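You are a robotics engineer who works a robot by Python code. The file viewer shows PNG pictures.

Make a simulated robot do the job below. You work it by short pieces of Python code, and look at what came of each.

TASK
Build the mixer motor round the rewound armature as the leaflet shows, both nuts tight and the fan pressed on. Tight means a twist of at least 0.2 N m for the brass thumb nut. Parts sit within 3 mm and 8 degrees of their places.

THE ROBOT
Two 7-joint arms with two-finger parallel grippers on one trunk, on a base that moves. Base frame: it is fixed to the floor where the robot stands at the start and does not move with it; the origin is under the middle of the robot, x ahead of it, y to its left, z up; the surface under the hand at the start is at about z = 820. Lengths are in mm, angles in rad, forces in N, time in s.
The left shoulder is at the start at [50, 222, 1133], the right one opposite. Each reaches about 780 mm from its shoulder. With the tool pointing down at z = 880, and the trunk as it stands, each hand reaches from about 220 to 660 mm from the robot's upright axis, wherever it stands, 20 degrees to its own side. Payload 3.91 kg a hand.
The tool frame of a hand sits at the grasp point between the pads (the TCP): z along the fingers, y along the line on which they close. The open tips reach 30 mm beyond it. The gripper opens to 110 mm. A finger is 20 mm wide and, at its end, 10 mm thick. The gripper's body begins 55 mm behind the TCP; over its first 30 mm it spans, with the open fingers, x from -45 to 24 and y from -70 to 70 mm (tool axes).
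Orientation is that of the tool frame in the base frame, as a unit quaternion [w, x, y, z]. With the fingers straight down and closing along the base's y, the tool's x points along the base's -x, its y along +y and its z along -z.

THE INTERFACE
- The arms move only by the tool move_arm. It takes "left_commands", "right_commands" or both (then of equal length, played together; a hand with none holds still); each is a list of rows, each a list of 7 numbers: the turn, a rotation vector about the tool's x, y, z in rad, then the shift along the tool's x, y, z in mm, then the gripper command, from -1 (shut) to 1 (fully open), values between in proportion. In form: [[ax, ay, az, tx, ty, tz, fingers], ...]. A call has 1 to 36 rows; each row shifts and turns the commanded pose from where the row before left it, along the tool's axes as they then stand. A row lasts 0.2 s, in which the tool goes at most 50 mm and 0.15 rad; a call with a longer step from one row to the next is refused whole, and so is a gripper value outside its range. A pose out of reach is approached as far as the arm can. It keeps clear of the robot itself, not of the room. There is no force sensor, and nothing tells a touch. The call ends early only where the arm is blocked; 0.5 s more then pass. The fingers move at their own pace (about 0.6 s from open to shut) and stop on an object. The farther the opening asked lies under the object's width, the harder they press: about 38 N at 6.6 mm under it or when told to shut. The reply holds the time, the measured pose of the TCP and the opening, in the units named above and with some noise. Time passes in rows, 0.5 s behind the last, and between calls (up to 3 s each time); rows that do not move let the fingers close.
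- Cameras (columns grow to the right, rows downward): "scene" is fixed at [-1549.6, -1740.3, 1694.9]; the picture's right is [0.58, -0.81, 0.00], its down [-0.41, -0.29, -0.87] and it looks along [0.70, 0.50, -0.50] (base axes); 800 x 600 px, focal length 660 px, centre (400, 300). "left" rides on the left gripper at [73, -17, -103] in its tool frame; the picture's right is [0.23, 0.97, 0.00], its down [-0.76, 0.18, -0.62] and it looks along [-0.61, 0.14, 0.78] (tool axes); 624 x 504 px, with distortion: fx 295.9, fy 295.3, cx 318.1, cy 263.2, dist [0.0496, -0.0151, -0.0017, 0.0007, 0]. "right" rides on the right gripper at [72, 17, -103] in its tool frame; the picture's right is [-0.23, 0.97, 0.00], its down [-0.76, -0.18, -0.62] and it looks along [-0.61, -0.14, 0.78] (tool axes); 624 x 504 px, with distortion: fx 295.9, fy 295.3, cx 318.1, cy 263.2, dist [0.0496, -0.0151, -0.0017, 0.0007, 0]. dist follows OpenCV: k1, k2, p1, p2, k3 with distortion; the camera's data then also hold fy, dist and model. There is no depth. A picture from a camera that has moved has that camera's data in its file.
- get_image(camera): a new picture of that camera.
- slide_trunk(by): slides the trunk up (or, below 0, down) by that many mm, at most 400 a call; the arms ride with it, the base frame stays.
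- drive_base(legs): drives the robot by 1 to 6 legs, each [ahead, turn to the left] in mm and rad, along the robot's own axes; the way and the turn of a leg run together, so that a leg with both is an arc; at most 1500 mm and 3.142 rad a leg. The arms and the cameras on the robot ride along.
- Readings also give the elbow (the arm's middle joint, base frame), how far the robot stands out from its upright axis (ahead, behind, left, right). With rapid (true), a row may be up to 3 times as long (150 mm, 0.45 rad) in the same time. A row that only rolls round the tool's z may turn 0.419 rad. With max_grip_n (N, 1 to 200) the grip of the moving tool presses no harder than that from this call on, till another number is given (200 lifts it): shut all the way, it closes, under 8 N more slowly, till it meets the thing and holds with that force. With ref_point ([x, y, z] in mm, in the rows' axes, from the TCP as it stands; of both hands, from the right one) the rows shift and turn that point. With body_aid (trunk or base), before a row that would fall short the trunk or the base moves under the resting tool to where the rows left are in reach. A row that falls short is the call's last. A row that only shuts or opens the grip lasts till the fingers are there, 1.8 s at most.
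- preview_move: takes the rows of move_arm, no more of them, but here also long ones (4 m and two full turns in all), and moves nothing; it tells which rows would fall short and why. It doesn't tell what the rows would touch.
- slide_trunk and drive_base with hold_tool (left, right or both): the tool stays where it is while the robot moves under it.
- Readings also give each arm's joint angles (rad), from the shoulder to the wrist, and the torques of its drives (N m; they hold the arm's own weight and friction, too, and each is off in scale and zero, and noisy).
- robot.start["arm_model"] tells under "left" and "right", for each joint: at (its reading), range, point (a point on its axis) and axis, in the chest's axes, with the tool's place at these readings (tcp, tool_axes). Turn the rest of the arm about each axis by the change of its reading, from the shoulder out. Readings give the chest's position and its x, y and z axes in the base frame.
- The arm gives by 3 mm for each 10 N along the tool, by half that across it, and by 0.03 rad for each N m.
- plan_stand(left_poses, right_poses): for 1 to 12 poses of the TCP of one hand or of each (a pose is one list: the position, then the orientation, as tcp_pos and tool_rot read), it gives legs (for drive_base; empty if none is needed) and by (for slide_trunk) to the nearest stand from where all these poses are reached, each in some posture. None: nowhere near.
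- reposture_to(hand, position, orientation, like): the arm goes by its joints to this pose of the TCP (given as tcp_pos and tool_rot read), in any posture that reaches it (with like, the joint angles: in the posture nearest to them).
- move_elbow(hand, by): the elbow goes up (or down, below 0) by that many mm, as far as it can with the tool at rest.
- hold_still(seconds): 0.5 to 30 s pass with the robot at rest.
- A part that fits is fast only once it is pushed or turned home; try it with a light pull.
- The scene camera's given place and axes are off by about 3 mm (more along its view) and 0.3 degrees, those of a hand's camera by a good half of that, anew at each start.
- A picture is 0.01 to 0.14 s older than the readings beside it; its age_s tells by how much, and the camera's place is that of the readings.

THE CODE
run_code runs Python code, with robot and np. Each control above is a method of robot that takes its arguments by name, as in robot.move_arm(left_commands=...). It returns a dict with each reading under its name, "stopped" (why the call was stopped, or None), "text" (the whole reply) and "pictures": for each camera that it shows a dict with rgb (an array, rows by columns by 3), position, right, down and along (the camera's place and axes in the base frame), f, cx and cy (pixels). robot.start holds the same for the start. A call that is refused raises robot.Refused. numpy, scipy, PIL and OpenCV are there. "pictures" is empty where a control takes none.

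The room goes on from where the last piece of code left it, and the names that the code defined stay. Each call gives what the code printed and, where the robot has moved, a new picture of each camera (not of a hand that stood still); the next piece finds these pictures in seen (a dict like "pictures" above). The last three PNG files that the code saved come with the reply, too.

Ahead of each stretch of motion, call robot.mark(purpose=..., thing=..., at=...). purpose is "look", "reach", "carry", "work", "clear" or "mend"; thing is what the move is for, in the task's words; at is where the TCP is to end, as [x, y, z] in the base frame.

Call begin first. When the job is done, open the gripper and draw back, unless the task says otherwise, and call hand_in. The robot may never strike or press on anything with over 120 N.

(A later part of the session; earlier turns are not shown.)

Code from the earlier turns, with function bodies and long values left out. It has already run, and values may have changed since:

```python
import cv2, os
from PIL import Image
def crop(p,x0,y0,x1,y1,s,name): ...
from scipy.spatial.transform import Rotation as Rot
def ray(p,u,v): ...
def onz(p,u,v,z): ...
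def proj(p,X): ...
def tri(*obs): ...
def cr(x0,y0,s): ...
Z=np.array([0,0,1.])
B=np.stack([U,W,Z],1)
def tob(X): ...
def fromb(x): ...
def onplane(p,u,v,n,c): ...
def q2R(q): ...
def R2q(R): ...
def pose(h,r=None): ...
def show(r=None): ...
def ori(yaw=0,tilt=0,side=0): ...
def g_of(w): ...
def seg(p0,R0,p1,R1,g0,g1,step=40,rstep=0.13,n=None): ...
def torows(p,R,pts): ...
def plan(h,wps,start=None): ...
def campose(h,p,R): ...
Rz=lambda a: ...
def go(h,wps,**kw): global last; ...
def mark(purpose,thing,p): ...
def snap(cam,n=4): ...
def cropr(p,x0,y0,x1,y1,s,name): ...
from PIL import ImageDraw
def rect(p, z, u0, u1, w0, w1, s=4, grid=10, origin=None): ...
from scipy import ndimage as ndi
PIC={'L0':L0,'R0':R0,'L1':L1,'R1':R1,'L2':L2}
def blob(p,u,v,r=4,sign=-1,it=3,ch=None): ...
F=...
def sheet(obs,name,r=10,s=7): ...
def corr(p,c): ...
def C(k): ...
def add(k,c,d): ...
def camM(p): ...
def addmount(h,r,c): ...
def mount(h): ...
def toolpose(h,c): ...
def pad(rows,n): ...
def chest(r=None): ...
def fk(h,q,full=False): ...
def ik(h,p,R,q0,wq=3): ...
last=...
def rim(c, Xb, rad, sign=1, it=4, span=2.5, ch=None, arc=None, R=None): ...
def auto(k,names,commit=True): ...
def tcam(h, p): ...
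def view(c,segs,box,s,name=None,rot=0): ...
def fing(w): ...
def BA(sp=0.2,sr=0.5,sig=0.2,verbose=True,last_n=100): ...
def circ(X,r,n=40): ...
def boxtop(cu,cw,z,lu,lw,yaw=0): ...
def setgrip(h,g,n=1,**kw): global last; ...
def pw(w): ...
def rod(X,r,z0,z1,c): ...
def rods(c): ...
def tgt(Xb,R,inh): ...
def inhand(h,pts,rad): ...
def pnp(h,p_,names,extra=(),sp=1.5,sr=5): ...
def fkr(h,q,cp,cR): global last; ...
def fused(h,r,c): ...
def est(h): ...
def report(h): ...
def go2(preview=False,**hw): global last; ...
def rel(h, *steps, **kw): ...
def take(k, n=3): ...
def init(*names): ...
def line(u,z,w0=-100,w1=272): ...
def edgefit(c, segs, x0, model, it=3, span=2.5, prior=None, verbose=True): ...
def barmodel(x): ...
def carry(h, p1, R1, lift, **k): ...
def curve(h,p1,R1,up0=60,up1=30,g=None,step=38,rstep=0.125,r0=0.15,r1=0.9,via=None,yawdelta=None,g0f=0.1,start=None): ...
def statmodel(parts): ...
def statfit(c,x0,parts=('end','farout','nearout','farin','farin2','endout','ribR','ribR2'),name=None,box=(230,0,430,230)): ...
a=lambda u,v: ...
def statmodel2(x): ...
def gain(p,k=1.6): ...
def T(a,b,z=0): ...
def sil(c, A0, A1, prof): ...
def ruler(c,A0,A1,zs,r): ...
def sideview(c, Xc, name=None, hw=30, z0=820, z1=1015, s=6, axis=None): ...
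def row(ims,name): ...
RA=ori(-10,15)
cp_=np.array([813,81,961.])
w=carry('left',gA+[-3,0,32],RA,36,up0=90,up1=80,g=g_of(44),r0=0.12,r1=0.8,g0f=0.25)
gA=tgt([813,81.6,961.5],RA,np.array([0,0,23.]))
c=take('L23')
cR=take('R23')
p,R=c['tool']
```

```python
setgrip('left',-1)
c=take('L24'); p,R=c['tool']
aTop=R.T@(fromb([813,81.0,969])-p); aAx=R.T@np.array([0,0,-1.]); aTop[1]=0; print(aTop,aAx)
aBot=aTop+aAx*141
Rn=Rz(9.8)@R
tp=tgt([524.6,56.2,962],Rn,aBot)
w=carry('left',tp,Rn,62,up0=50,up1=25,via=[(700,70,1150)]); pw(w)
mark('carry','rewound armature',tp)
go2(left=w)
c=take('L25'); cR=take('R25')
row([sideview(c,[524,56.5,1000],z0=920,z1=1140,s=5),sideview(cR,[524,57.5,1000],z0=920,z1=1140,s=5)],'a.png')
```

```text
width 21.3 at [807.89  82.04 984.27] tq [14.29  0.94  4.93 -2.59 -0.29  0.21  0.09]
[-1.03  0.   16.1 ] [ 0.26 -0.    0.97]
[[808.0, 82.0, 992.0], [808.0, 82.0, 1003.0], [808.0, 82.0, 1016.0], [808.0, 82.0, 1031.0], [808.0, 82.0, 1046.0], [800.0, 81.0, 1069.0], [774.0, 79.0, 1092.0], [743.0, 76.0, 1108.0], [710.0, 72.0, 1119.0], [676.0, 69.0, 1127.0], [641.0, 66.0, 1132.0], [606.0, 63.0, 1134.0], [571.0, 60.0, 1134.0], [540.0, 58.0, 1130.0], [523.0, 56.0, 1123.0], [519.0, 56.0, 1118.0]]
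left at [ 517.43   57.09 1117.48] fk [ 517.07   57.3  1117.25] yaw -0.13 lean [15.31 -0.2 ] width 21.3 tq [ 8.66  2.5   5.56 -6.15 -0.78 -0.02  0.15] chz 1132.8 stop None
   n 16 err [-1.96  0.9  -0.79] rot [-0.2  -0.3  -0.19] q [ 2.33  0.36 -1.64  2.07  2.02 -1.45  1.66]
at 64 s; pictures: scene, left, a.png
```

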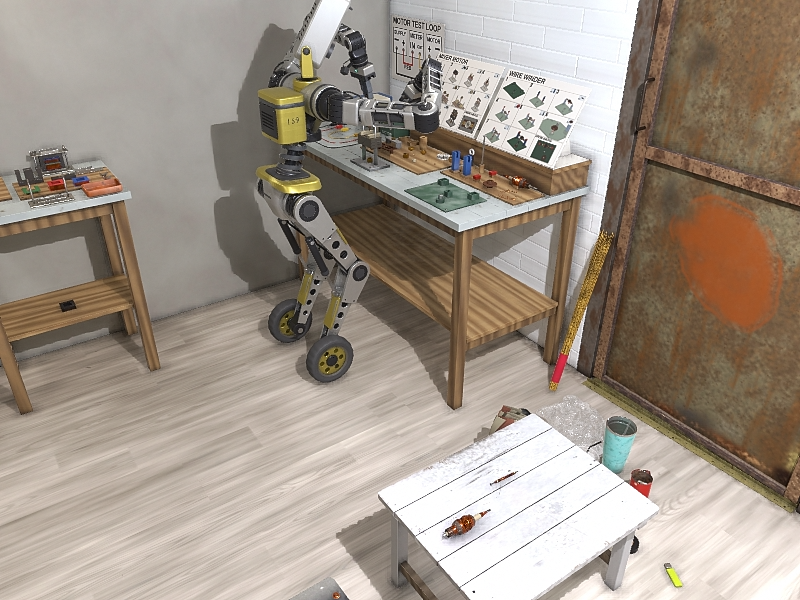

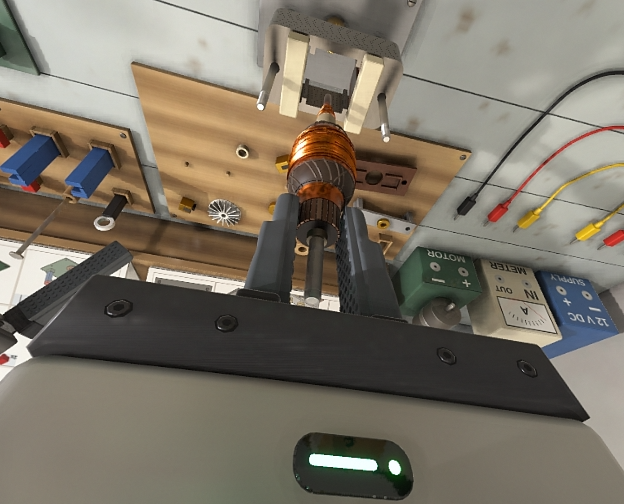

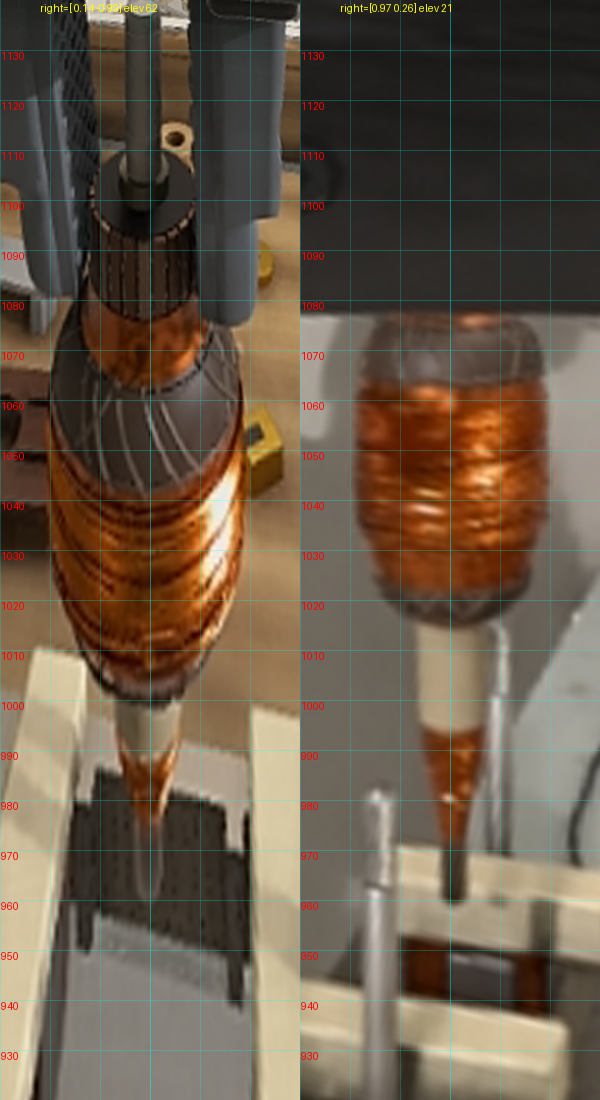

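```python
def centre(c,Xc,z,r,dz=4,tol=2.5):
    d=tob(fromb([Xc[0],Xc[1],z])-c['position']); d[2]=0; d/=np.linalg.norm(d); t=np.array([d[1],-d[0],0])
    ts=np.arange(-r-tol-2,r+tol+2,0.05); zs=z+np.linspace(-dz,dz,9); ZZ,TT=np.meshgrid(zs,ts,indexing='ij')
    X=(np.array([Xc[0],Xc[1],0])+TT[...,None]*t+ZZ[...,None]*Z).reshape(-1,3)@B.T; q=proj(c,X)
    im=np.stack([ndi.map_coordinates(c['rgb'][...,k].astype(float),[q[:,1],q[:,0]],order=3).reshape(ZZ.shape) for k in range(3)],-1)
    g=np.linalg.norm(ndi.gaussian_filter1d(im,6,axis=1,order=1),axis=2).mean(0)
    e=[]
    for s in(-1,1):
        m=np.abs(ts-s*r)<tol; e.append(ts[m][g[m].argmax()])
    return (e[0]+e[1])/2,e[1]-e[0],t
for nm,cc in (('L',c),('R',cR)):
    for lab,Xc,z,r in [('rodR',(523.8,13.5),985,3),('rodR',(523.8,13.5),965,3),('rodL',(523.8,101.5),985,3),('rodL',(523.8,101.5),965,3),('tip',(524,56.5),966,2.5),('sleeve',(524,56.5),1003 if nm=='R' else 995,6.5),('core',(524,56.5),1045,19.3)]:
        o,wd,t=centre(cc,Xc,z,r,tol=2.2); print(nm,lab,z,'off %.2f width %.2f'%(o,wd),t[:2])
view(c,rods(c),(240,0,420,160),7,'a.png'); view(cR,rods(cR),(300,100,420,300),6,'b.png',180)
rect(c,938.5,485,565,0,115,10,10).save('c.png')
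```

```text
L rodR 985 off -0.08 width 4.95 [-0.25 -0.97]
L rodR 965 off 0.40 width 5.80 [-0.25 -0.97]
L rodL 985 off 1.02 width 5.65 [ 0.5  -0.87]
L rodL 965 off 1.15 width 6.20 [ 0.5  -0.87]
L tip 966 off -0.25 width 5.50 [ 0.14 -0.99]
L sleeve 995 off -0.52 width 12.65 [ 0.14 -0.99]
L core 1045 off -1.25 width 38.20 [ 0.14 -0.99]
R rodR 985 off 0.92 width 3.45 [0.95 0.3 ]
R rodR 965 off -0.38 width 5.95 [0.95 0.3 ]
R rodL 985 off 0.30 width 3.60 [0.97 0.23]
R rodL 965 off -0.40 width 2.50 [0.97 0.23]
R tip 966 off 1.07 width 5.15 [0.97 0.26]
R sleeve 1003 off 1.35 width 14.60 [0.97 0.26]
R core 1045 off 0.65 width 38.50 [0.97 0.26]
at 64 s; pictures: a.png, b.png, c.png
```

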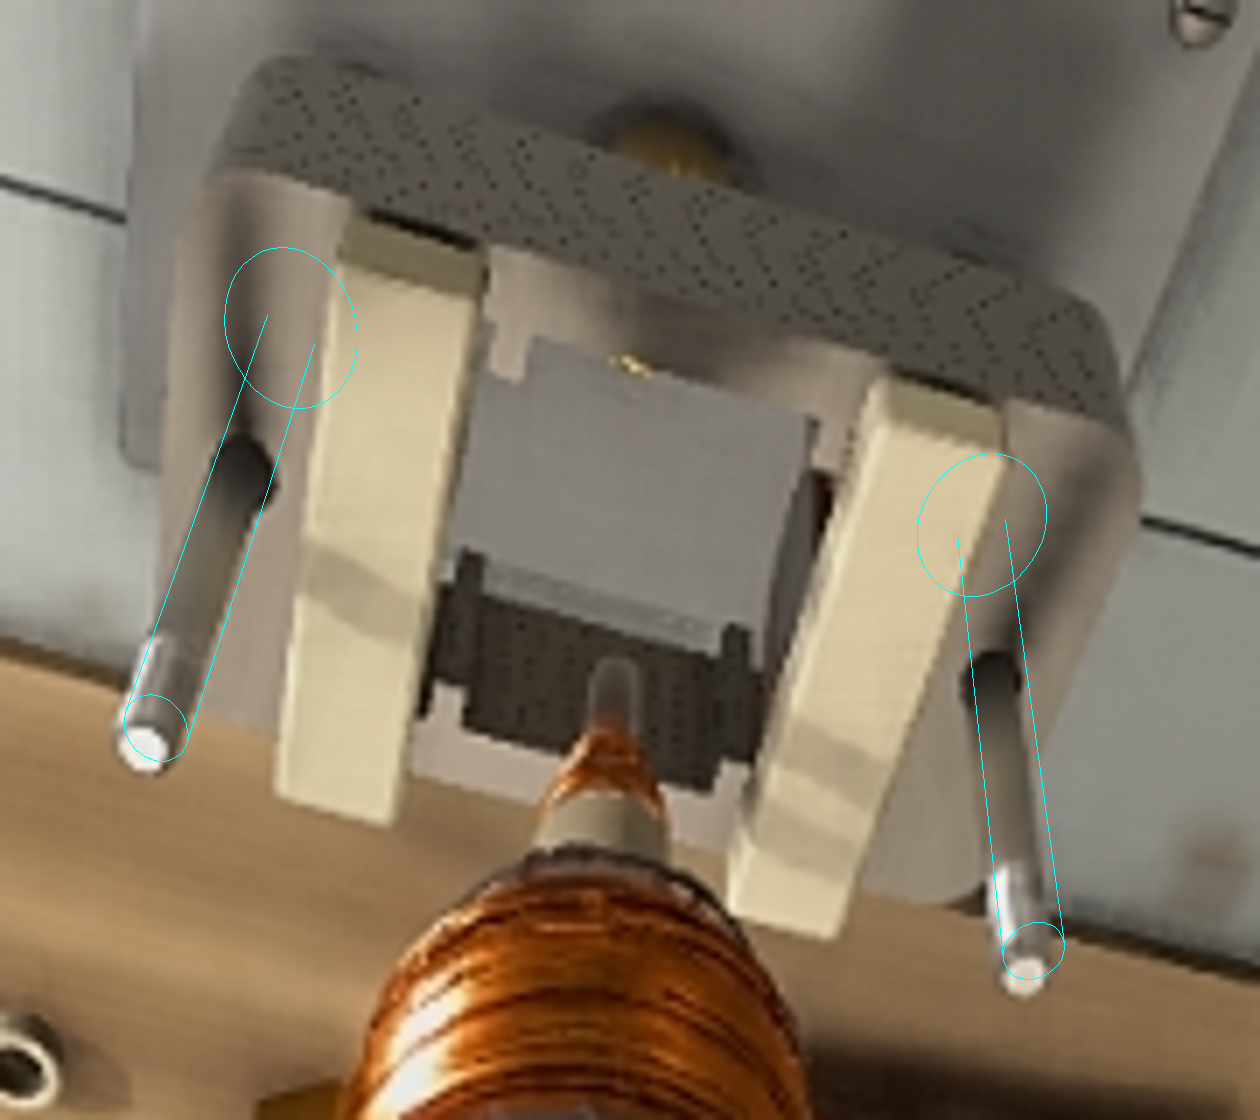

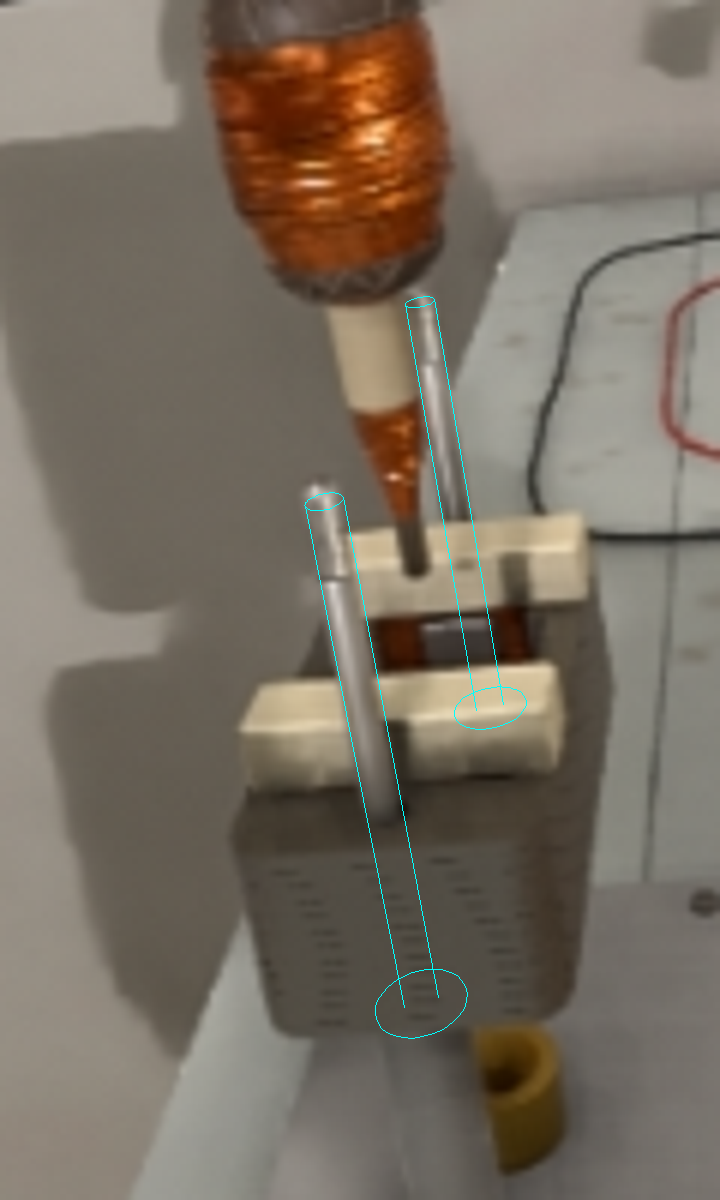

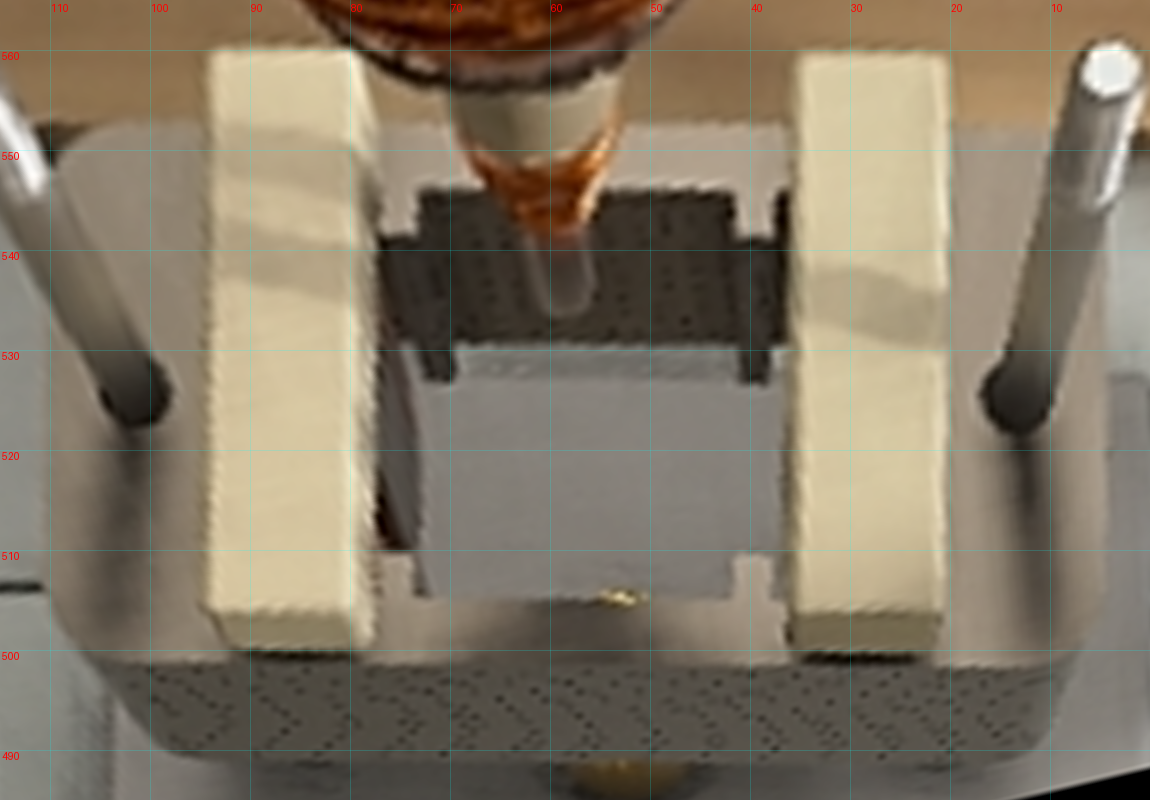

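```python
def lean(du,dw):  # rotation that adds (du,dw) degrees to the lean of a downward axis
    return Rot.from_rotvec(np.radians(fromb([dw,-du,0]))).as_matrix()
p,R=est('left'); aCore=aTop+aAx*57
core=tob(p+R@aCore); Rn=lean(-0.45,0.5)@R
print((B.T@Rn)[:2,2]*57.3)
go2(left=[dict(p=tgt(core+[-0.2,-0.8,-12],Rn,aCore),R=Rn,n=1),dict(p=tgt(core+[-0.2,-0.8,-62],Rn,aCore),n=3),dict(p=tgt(core+[-0.2,-0.8,-70],Rn,aCore),n=2)])
c=take('L26'); cR=take('R26')
row([sideview(c,[524,57,950],z0=850,z1=1070,s=5,hw=60),sideview(cR,[524,57,950],z0=850,z1=1070,s=5,hw=40)],'a.png')
for nm,cc in (('L',c),('R',cR)):
    for lab,Xc,z,r in [('rodR',(523.8,13.5),965,3),('rodR',(523.8,13.5),955,3),('rodL',(523.8,101.5),965,3),('rodL',(523.8,101.5),955,3),('core',(523.8,57.5),985,19.3),('core',(523.8,57.5),975,19.3),('comm',(523.8,57.5),1024,10.6),('shaft',(523.8,57.5),1055,3.5)]:
        o,wd,t=centre(cc,Xc,z,r,tol=2.2); print(nm,lab,z,'off %.2f width %.2f'%(o,wd),t[:2])
```

```text
[14.88  0.28]
left at [ 518.2    56.25 1047.1 ] fk [ 517.41   56.39 1047.25] yaw -0.24 lean [14.63  0.29] width 21.3 tq [ 9.72  2.5   5.59 -4.75 -0.73 -0.08  0.11] chz 1132.8 stop None
   n 6 err [ 0.41  0.6  -0.43] rot [0.   0.26 0.03] q [ 2.23  0.32 -1.76  2.17  1.86 -1.32  1.78]
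L rodR 965 off 0.10 width 7.30 [-0.24 -0.97]
L rodR 955 off -0.78 width 5.75 [-0.24 -0.97]
L rodL 965 off 0.37 width 5.85 [ 0.51 -0.86]
L rodL 955 off 0.27 width 5.85 [ 0.51 -0.86]
L core 985 off 0.50 width 39.20 [ 0.17 -0.99]
L core 975 off -0.15 width 38.40 [ 0.17 -0.99]
L comm 1024 off -0.97 width 23.55 [ 0.17 -0.99]
L shaft 1055 off 1.35 width 8.50 [ 0.17 -0.99]
R rodR 965 off -0.08 width 5.95 [0.95 0.3 ]
R rodR 955 off -0.25 width 6.00 [0.95 0.3 ]
R rodL 965 off 0.37 width 2.35 [0.97 0.23]
R rodL 955 off -0.40 width 2.50 [0.97 0.23]
R core 985 off 0.35 width 38.80 [0.97 0.26]
R core 975 off 1.33 width 36.95 [0.97 0.26]
R comm 1024 off 0.63 width 21.85 [0.97 0.26]
R shaft 1055 off -0.55 width 10.20 [0.97 0.26]
at 66 s; pictures: scene, left, a.png
```

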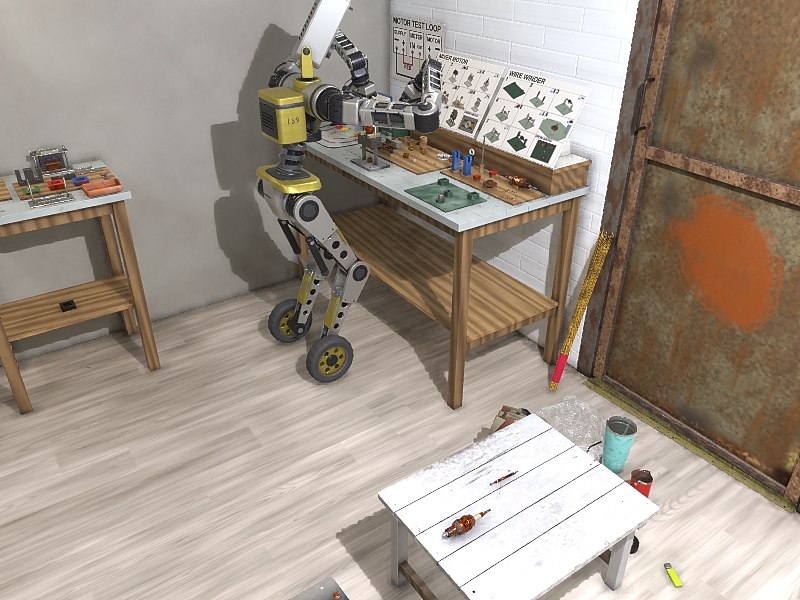

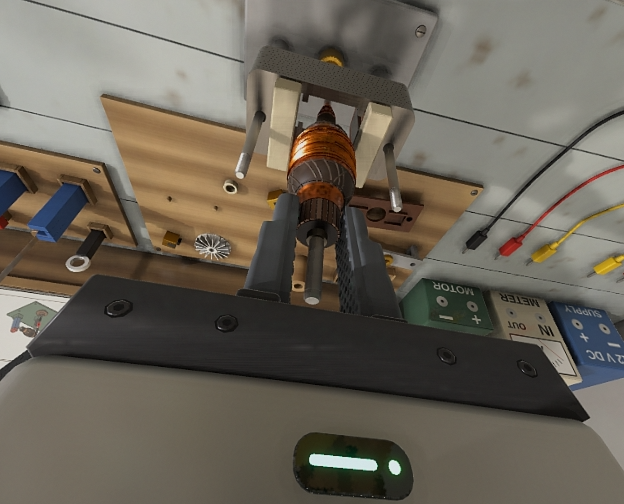

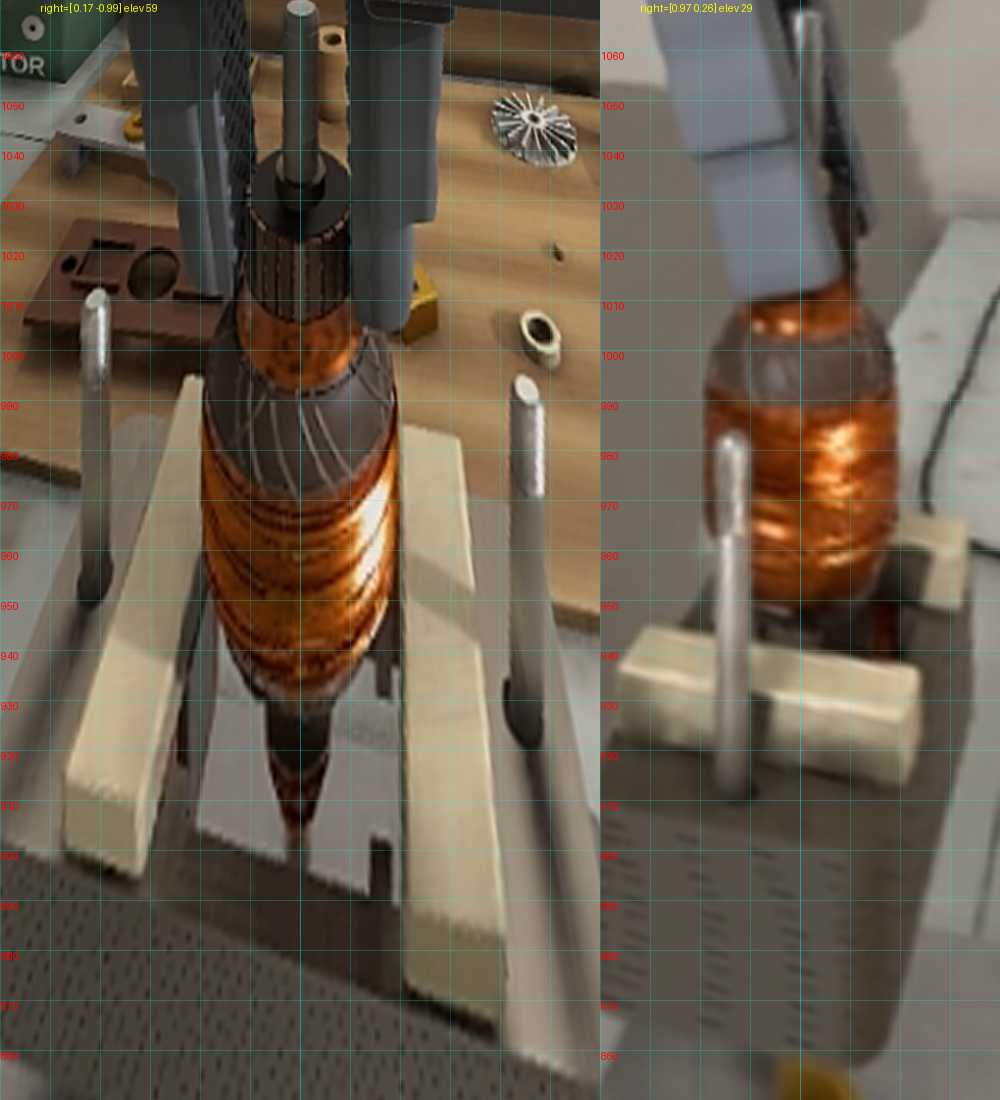

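```python
def down(h,dz,n,d=(0,0),tol=1.6):
    z0=tob(est(h)[0])[2]; rel(h,((d[0],d[1],-dz),n)); z1=tob(est(h)[0])[2]
    return (z0-z1)>dz-tol
ok=down('left',14,3) and down('left',16,3) and down('left',12,2) and down('left',8,2)
print(ok)
cR=take('R27'); c=take('L27')
row([sideview(c,[524,57,950],z0=820,z1=1040,s=5,hw=60),sideview(cR,[524,57,950],z0=820,z1=1040,s=5,hw=40)],'a.png')
```

```text
left at [ 518.31   56.56 1033.61] fk [ 518.03   56.94 1033.38] yaw -0.20 lean [14.65  0.26] width 21.3 tq [ 9.5   1.89  5.74 -4.03 -0.63 -0.12  0.13] chz 1132.8 stop None
   n 3 err [0.12 0.32 0.51] rot [-0.04 -0.03  0.03] q [ 2.21  0.31 -1.79  2.19  1.82 -1.29  1.8 ]
left at [ 519.14   56.41 1017.61] fk [ 518.6    56.55 1017.36] yaw -0.18 lean [14.7   0.28] width 21.3 tq [ 9.83  1.8   5.87 -4.54 -0.53 -0.24  0.1 ] chz 1132.8 stop None
   n 3 err [ 0.85 -0.17  0.02] rot [ 0.02 -0.05  0.02] q [ 2.18  0.3  -1.82  2.21  1.77 -1.27  1.83]
left at [ 518.25   57.17 1005.17] fk [ 517.94   57.07 1005.29] yaw -0.23 lean [14.62  0.3 ] width 21.3 tq [10.05  1.79  5.89 -3.94 -0.49 -0.24  0.06] chz 1132.8 stop None
   n 2 err [-0.89  0.75 -0.43] rot [ 0.03  0.09 -0.04] q [ 2.16  0.29 -1.84  2.22  1.73 -1.25  1.86]
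left at [519.25  57.01 998.29] fk [519.3   56.44 998.49] yaw -0.17 lean [14.55  0.24] width 21.3 tq [10.03  2.79  5.48 -3.33 -0.6  -0.2   0.04] chz 1134.9 stop None
   n 2 err [ 1.01 -0.16  1.13] rot [-0.07  0.08  0.04] q [ 2.15  0.28 -1.87  2.22  1.71 -1.23  1.87]
True
at 69 s; pictures: scene, left, a.png
```

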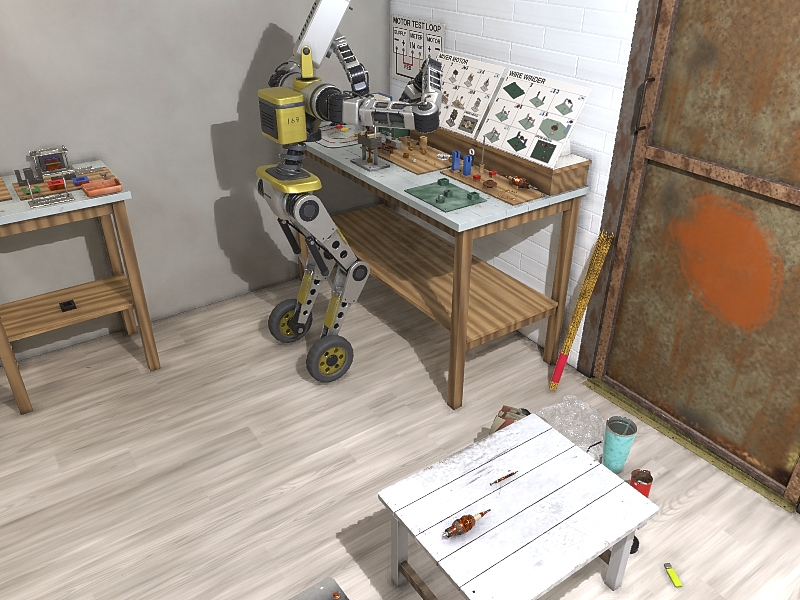

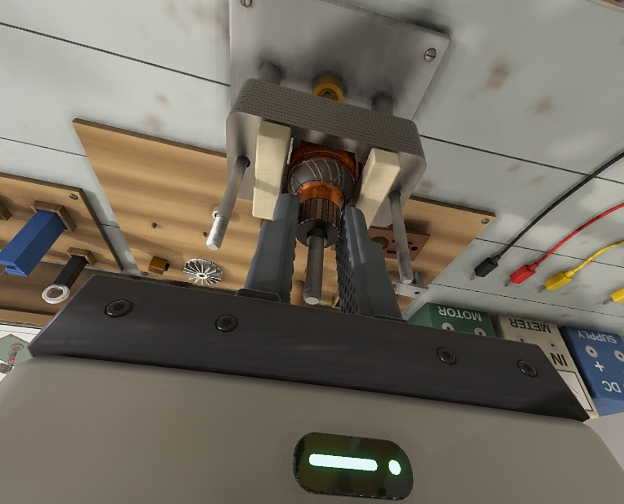

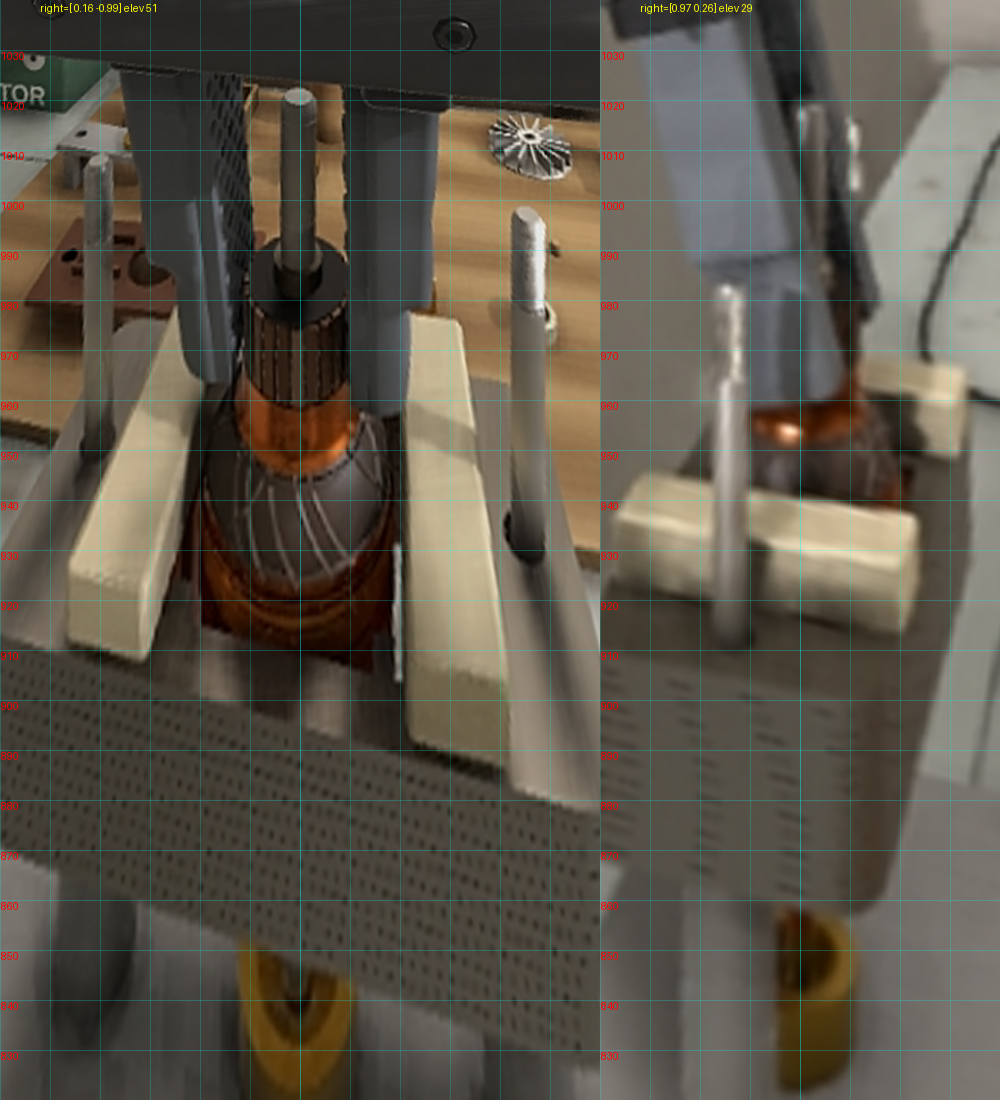

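```python
ok=down('left',7,2) and down('left',5,2)
print(ok)
c=take('L28'); cR=take('R28')
row([sideview(c,[524,57,950],z0=820,z1=1040,s=5,hw=60),sideview(cR,[524,57,950],z0=820,z1=1040,s=5,hw=40)],'a.png')
```

```text
left at [518.47  55.94 991.3 ] fk [519.27  55.78 991.86] yaw -0.18 lean [14.61  0.27] width 21.3 tq [ 9.92  2.38  5.48 -4.04 -0.59 -0.26  0.04] chz 1134.9 stop None
   n 2 err [-0.78 -1.06  0.03] rot [ 0.03 -0.07  0.  ] q [ 2.14  0.27 -1.88  2.23  1.69 -1.22  1.89]
left at [518.78  55.58 988.87] fk [519.17  55.45 989.3 ] yaw -0.10 lean [14.75  0.22] width 21.3 tq [ 7.76  0.11  3.52 -2.64 -0.2  -0.03  0.08] chz 1134.4 stop None
   n 2 err [ 0.3  -0.36  2.57] rot [-0.07 -0.14  0.06] q [ 2.14  0.27 -1.89  2.23  1.68 -1.22  1.89]
False
at 71 s; pictures: scene, left, a.png
```

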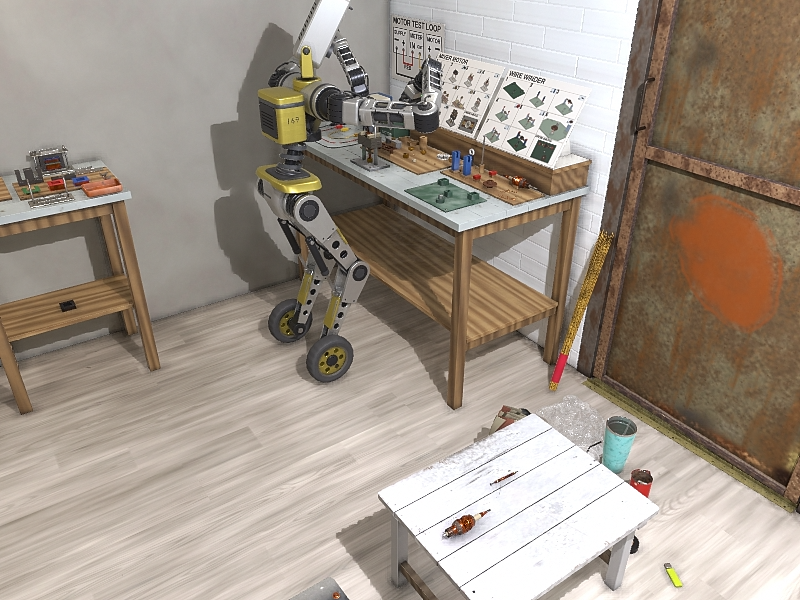

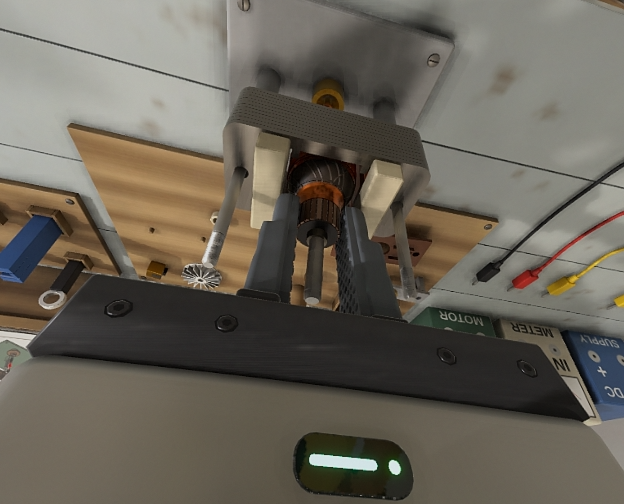

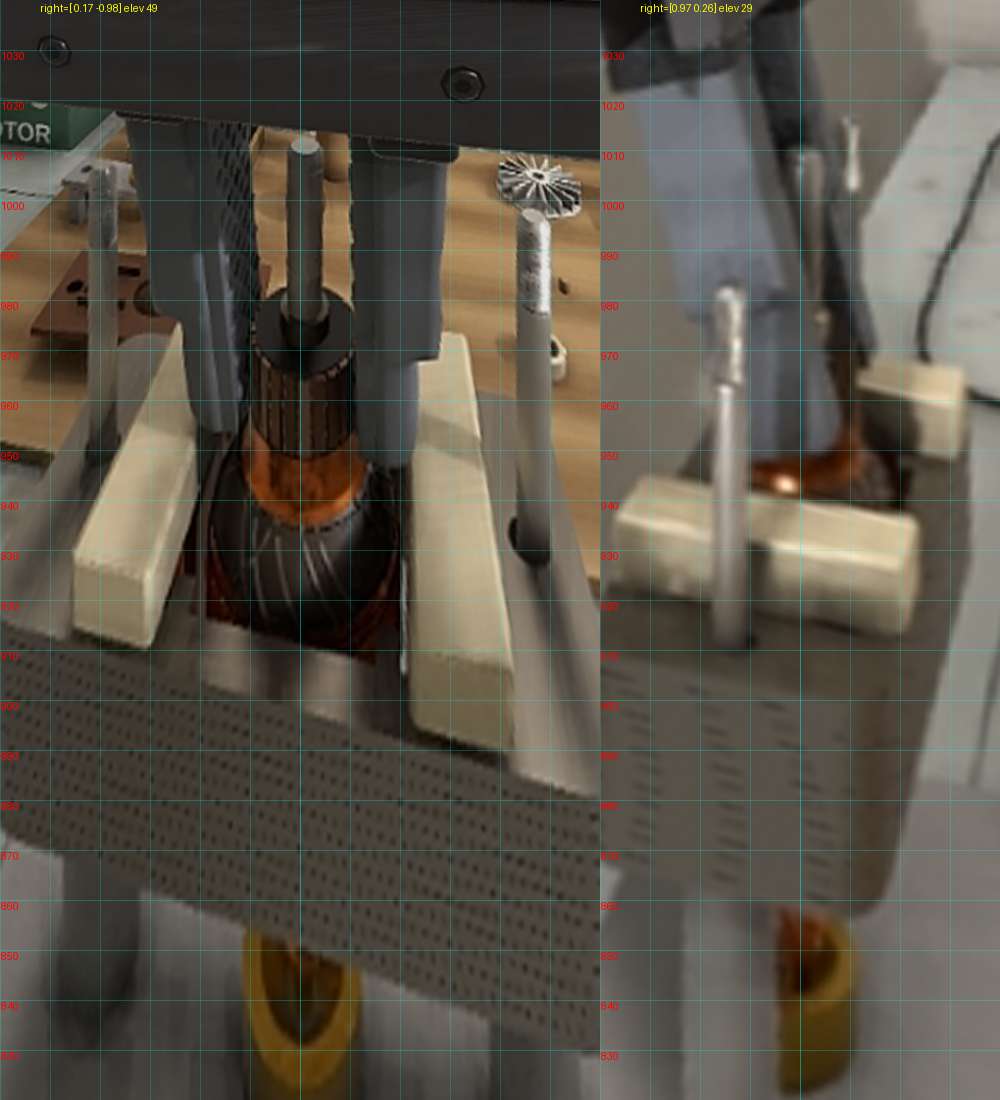

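```python
mark('clear','rewound armature',(519,56,1050))
rel('left',((0,0,2.0),1,0,g_of(30)),((0,0,1),1,0,g_of(38)))
pc=(F['bp1']+F['bp2'])/2; d=F['bp2']-F['bp1']; py=np.degrees(np.arctan2(d[1],d[0]))-180; print(pc,py)
gp=np.array([pc[0],pc[1],868.0])
w=carry('left',gp+[0,0,32],ori(py),58,up0=25,up1=120,g=g_of(66),r0=0.05,r1=0.85,via=[(600,110,1070)]); pw(w)
mark('reach','brush plate',gp)
go2(left=w)
c=take('L29'); auto('L29',['bp1','bp2'])
rect(c,847,630,700,90,220,9,10).save('a.png')
cR=take('R29'); row([sideview(cR,[524,57,950],z0=820,z1=1040,s=5,hw=40)],'b.png')
```

```text
left at [518.82  55.55 988.8 ] fk [519.16  55.46 988.84] yaw -0.19 lean [14.72  0.28] width 37.9 tq [ 9.24  1.86  4.63 -3.49 -0.32 -0.18  0.06] chz 1134.2 stop None
   n 2 err [ 0.05 -0.05 -3.07] rot [ 0.08  0.03 -0.06] q [ 2.14  0.26 -1.89  2.23  1.68 -1.22  1.89]
[664.93 153.63 847.03] -85.86985529534964
[[519.0, 56.0, 996.0], [519.0, 56.0, 1006.0], [519.0, 56.0, 1019.0], [519.0, 56.0, 1032.0], [519.0, 56.0, 1047.0], [525.0, 60.0, 1056.0], [539.0, 69.0, 1060.0], [555.0, 79.0, 1060.0], [569.0, 89.0, 1057.0], [584.0, 99.0, 1051.0], [598.0, 108.0, 1044.0], [611.0, 117.0, 1035.0], [623.0, 125.0, 1024.0], [634.0, 133.0, 1011.0], [643.0, 139.0, 997.0], [650.0, 144.0, 981.0], [656.0, 148.0, 965.0], [661.0, 151.0, 947.0], [663.0, 153.0, 929.0], [665.0, 153.0, 913.0], [665.0, 154.0, 903.0], [665.0, 154.0, 900.0]]
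left at [664.22 155.31 898.95] fk [663.94 155.64 899.01] yaw -85.99 lean [0.   0.32] width 66.2 tq [13.23 -0.38  6.08 -1.44 -0.11 -0.16  0.13] chz 1130.2 stop None
   n 22 err [-0.71  1.68 -1.05] rot [ 0.32 -0.   -0.12] q [ 1.72  0.54 -1.91  1.68  1.67 -1.31 -0.39]
L29 bp1 [668.46 109.95 847.29] dia 7.63 0.09
L29 bp2 [662.02 196.98 846.78] dia 7.88 0.11
at 77 s; pictures: scene, left, a.png, b.png
```

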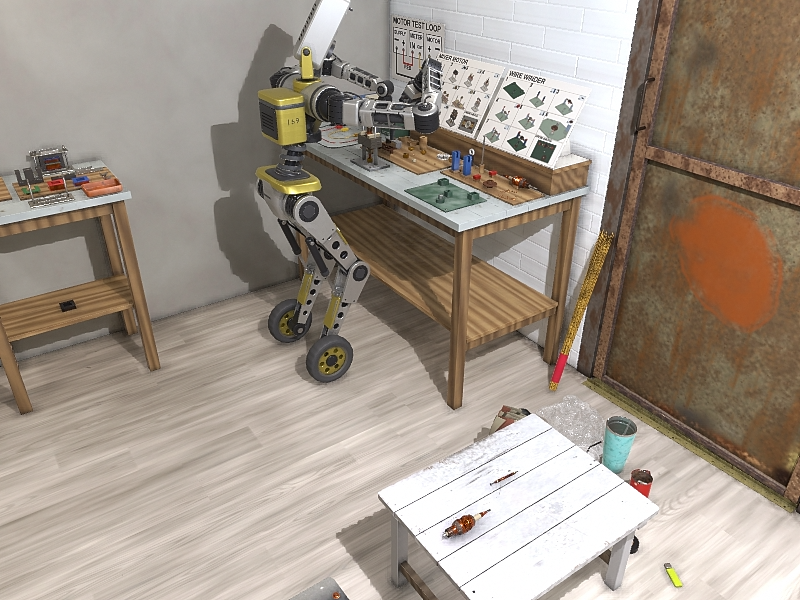

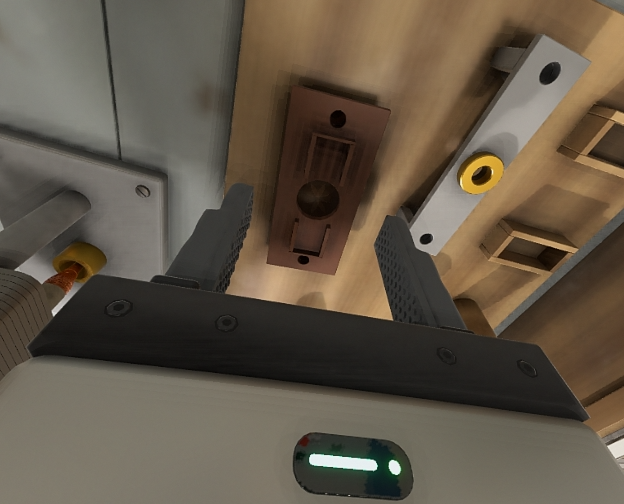

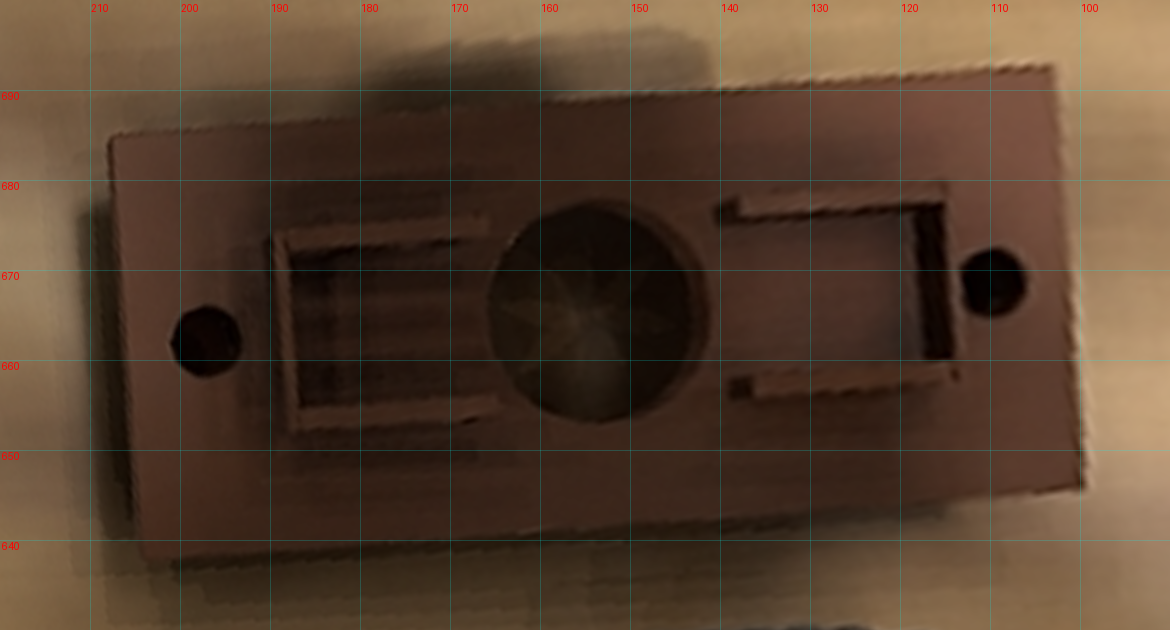

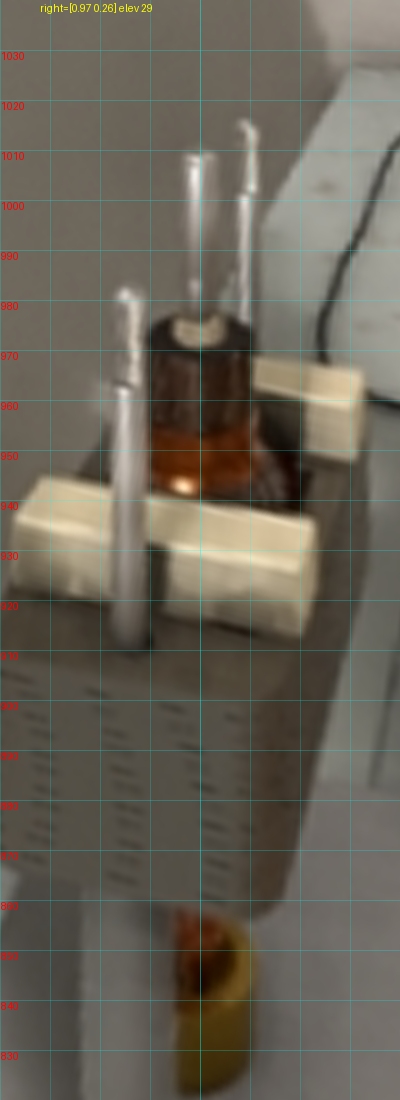

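```python
gp=np.array([665.2,153.0,867.5])
go2(left=[dict(p=gp+[0,0,12],R=ori(-85.8),n=1),dict(p=gp+[0,0,3],n=1),dict(p=gp,n=1)])
take('L30'); auto('L30',['bp2','br2'])
setgrip('left',-1)
c=take('L31'); tc=tcam('left',PIC['L31'])
def holes_in_hand(h,k,guess,rad,spacing=88.0):
    # two holes of known spacing in a plane across the tool's z
    c=C(k); p,R=PIC[k]['tool']; tc=tcam(h,PIC[k]); uv=[rim(c,tob(p+R@np.array(g)),rad)[0] for g in guess]; z=guess[0][2]
    for _ in range(4):
        H=[onplane(tc,*q,[0,0,1],z) for q in uv]; z=tc['position'][2]+(z-tc['position'][2])*spacing/np.linalg.norm(H[0]-H[1])
    print('uv',uv,'tool',H); return H
H=holes_in_hand('left','L31',[(44,0,21.5),(-44,0,21.5)],3.8)
crop(gain(PIC['L31']),220,90,420,320,5,'a.png')
```

```text
left at [664.56 153.3  867.23] fk [664.22 153.33 867.25] yaw -85.49 lean [ 0.09 -0.41] width 66.2 tq [12.36 -0.01  6.16 -0.94 -0.28  0.02  0.14] chz 1130.2 stop None
   n 3 err [-0.64  0.3  -0.27] rot [-0.41 -0.09  0.31] q [ 1.66  0.53 -1.93  1.66  1.62 -1.25 -0.38]
L30 bp2 [661.81 196.85 846.78] dia 7.82 0.18
L30 br2 [739.4  239.38 855.08] dia 7.93 0.18
width 46.9 at [664.53 152.4  867.31] tq [12.57  0.17  5.99 -1.44 -0.13 -0.07  0.09]
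uv [array([343.65, 131.3 ]), array([301.05, 288.83])] tool [array([44.12,  0.79, 20.82]), array([-43.88,   0.7 ,  20.82])]
at 79 s; pictures: scene, left, a.png
```

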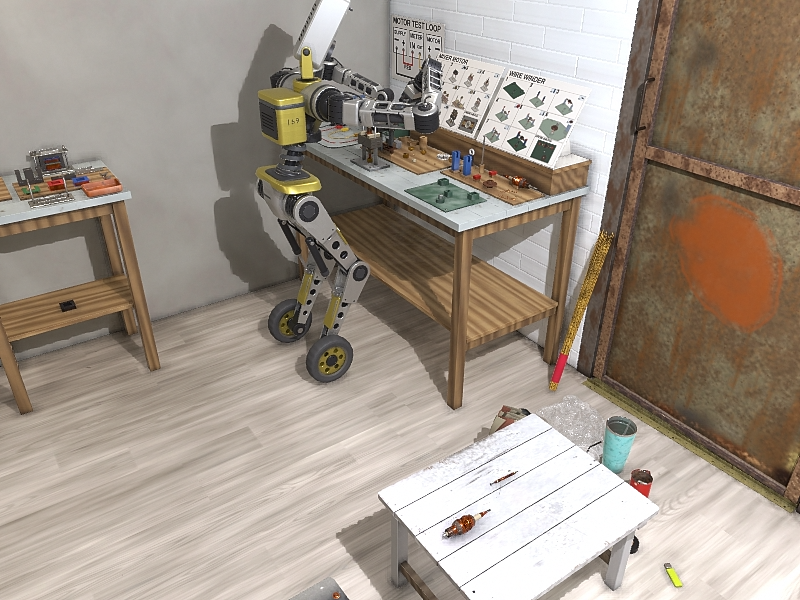

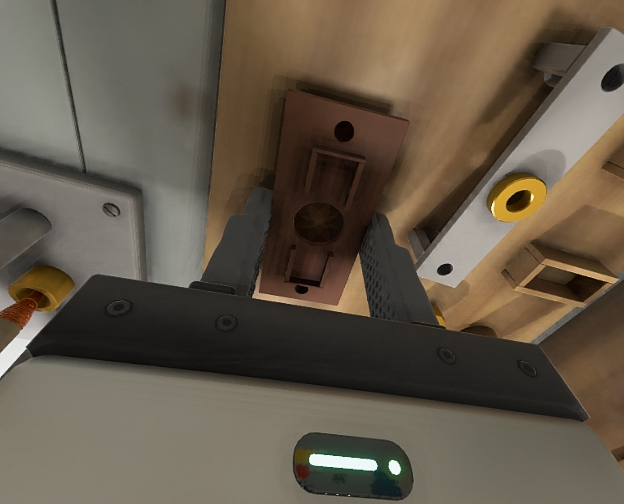

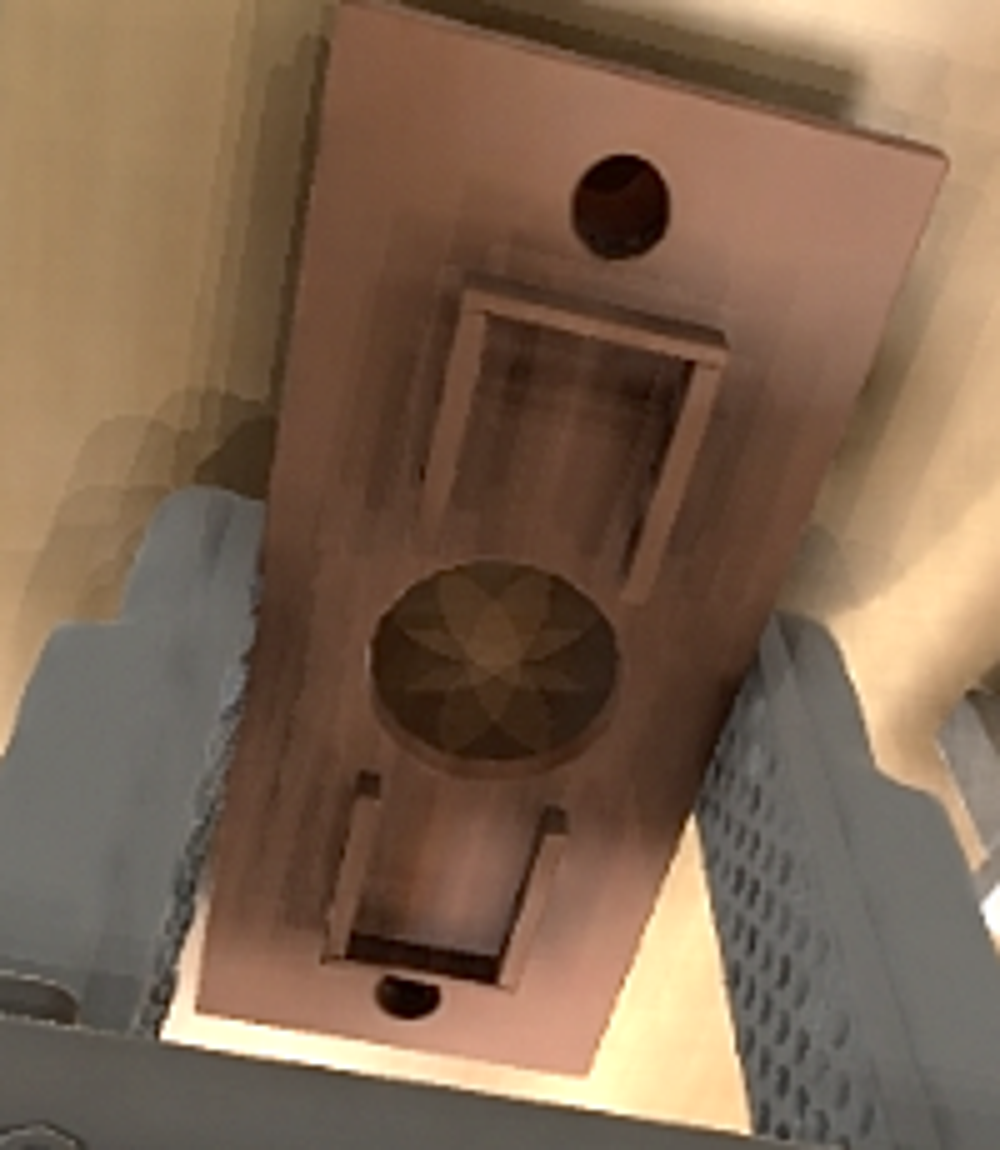

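```python
Rg=PIC['L31']['tool'][1]; dn=Rg.T@np.array([0,0,-1.])
pT=(H[0]+H[1])/2; feet=pT+20.5*dn
Rn=Rz(-90+85.5)@Rg
tp=tgt([524.8,56.2,1014],Rn,feet)
w=curve('left',tp,Rn,up0=260,up1=40,via=[(620,125,1100)]); pw(w)
mark('carry','brush plate',tp)
go2(left=w)
c=take('L32'); cR=take('R32')
H2=holes_in_hand('left','L32',H,3.8)
view(c,rods(c)+[circ(F[n],3.5) for n in('sc1','sc2','sc3','sc4')],(250,0,430,160),7,'a.png')
```

```text
[[664.0, 152.0, 879.0], [664.0, 152.0, 908.0], [663.0, 151.0, 945.0], [659.0, 149.0, 982.0], [653.0, 145.0, 1019.0], [642.0, 138.0, 1053.0], [621.0, 124.0, 1080.0], [592.0, 104.0, 1091.0], [561.0, 83.0, 1088.0], [536.0, 65.0, 1076.0], [525.0, 57.0, 1062.0], [524.0, 56.0, 1055.0]]
left at [ 525.01   56.29 1056.12] fk [ 525.37   56.45 1056.23] yaw -90.11 lean [-0.21 -0.33] width 46.9 tq [ 9.86  0.9   5.29 -3.4  -0.16  0.    0.08] chz 1133.5 stop None
   n 12 err [0.98 0.08 0.8 ] rot [ 0.02  0.29 -0.04] q [ 2.06  0.36 -1.66  1.99  2.03 -1.46  0.01]
uv [array([344.05, 132.08]), array([301.01, 288.89])] tool [array([43.78,  1.03, 21.1 ]), array([-44.22,   0.7 ,  21.1 ])]
at 82 s; pictures: scene, left, a.png
```

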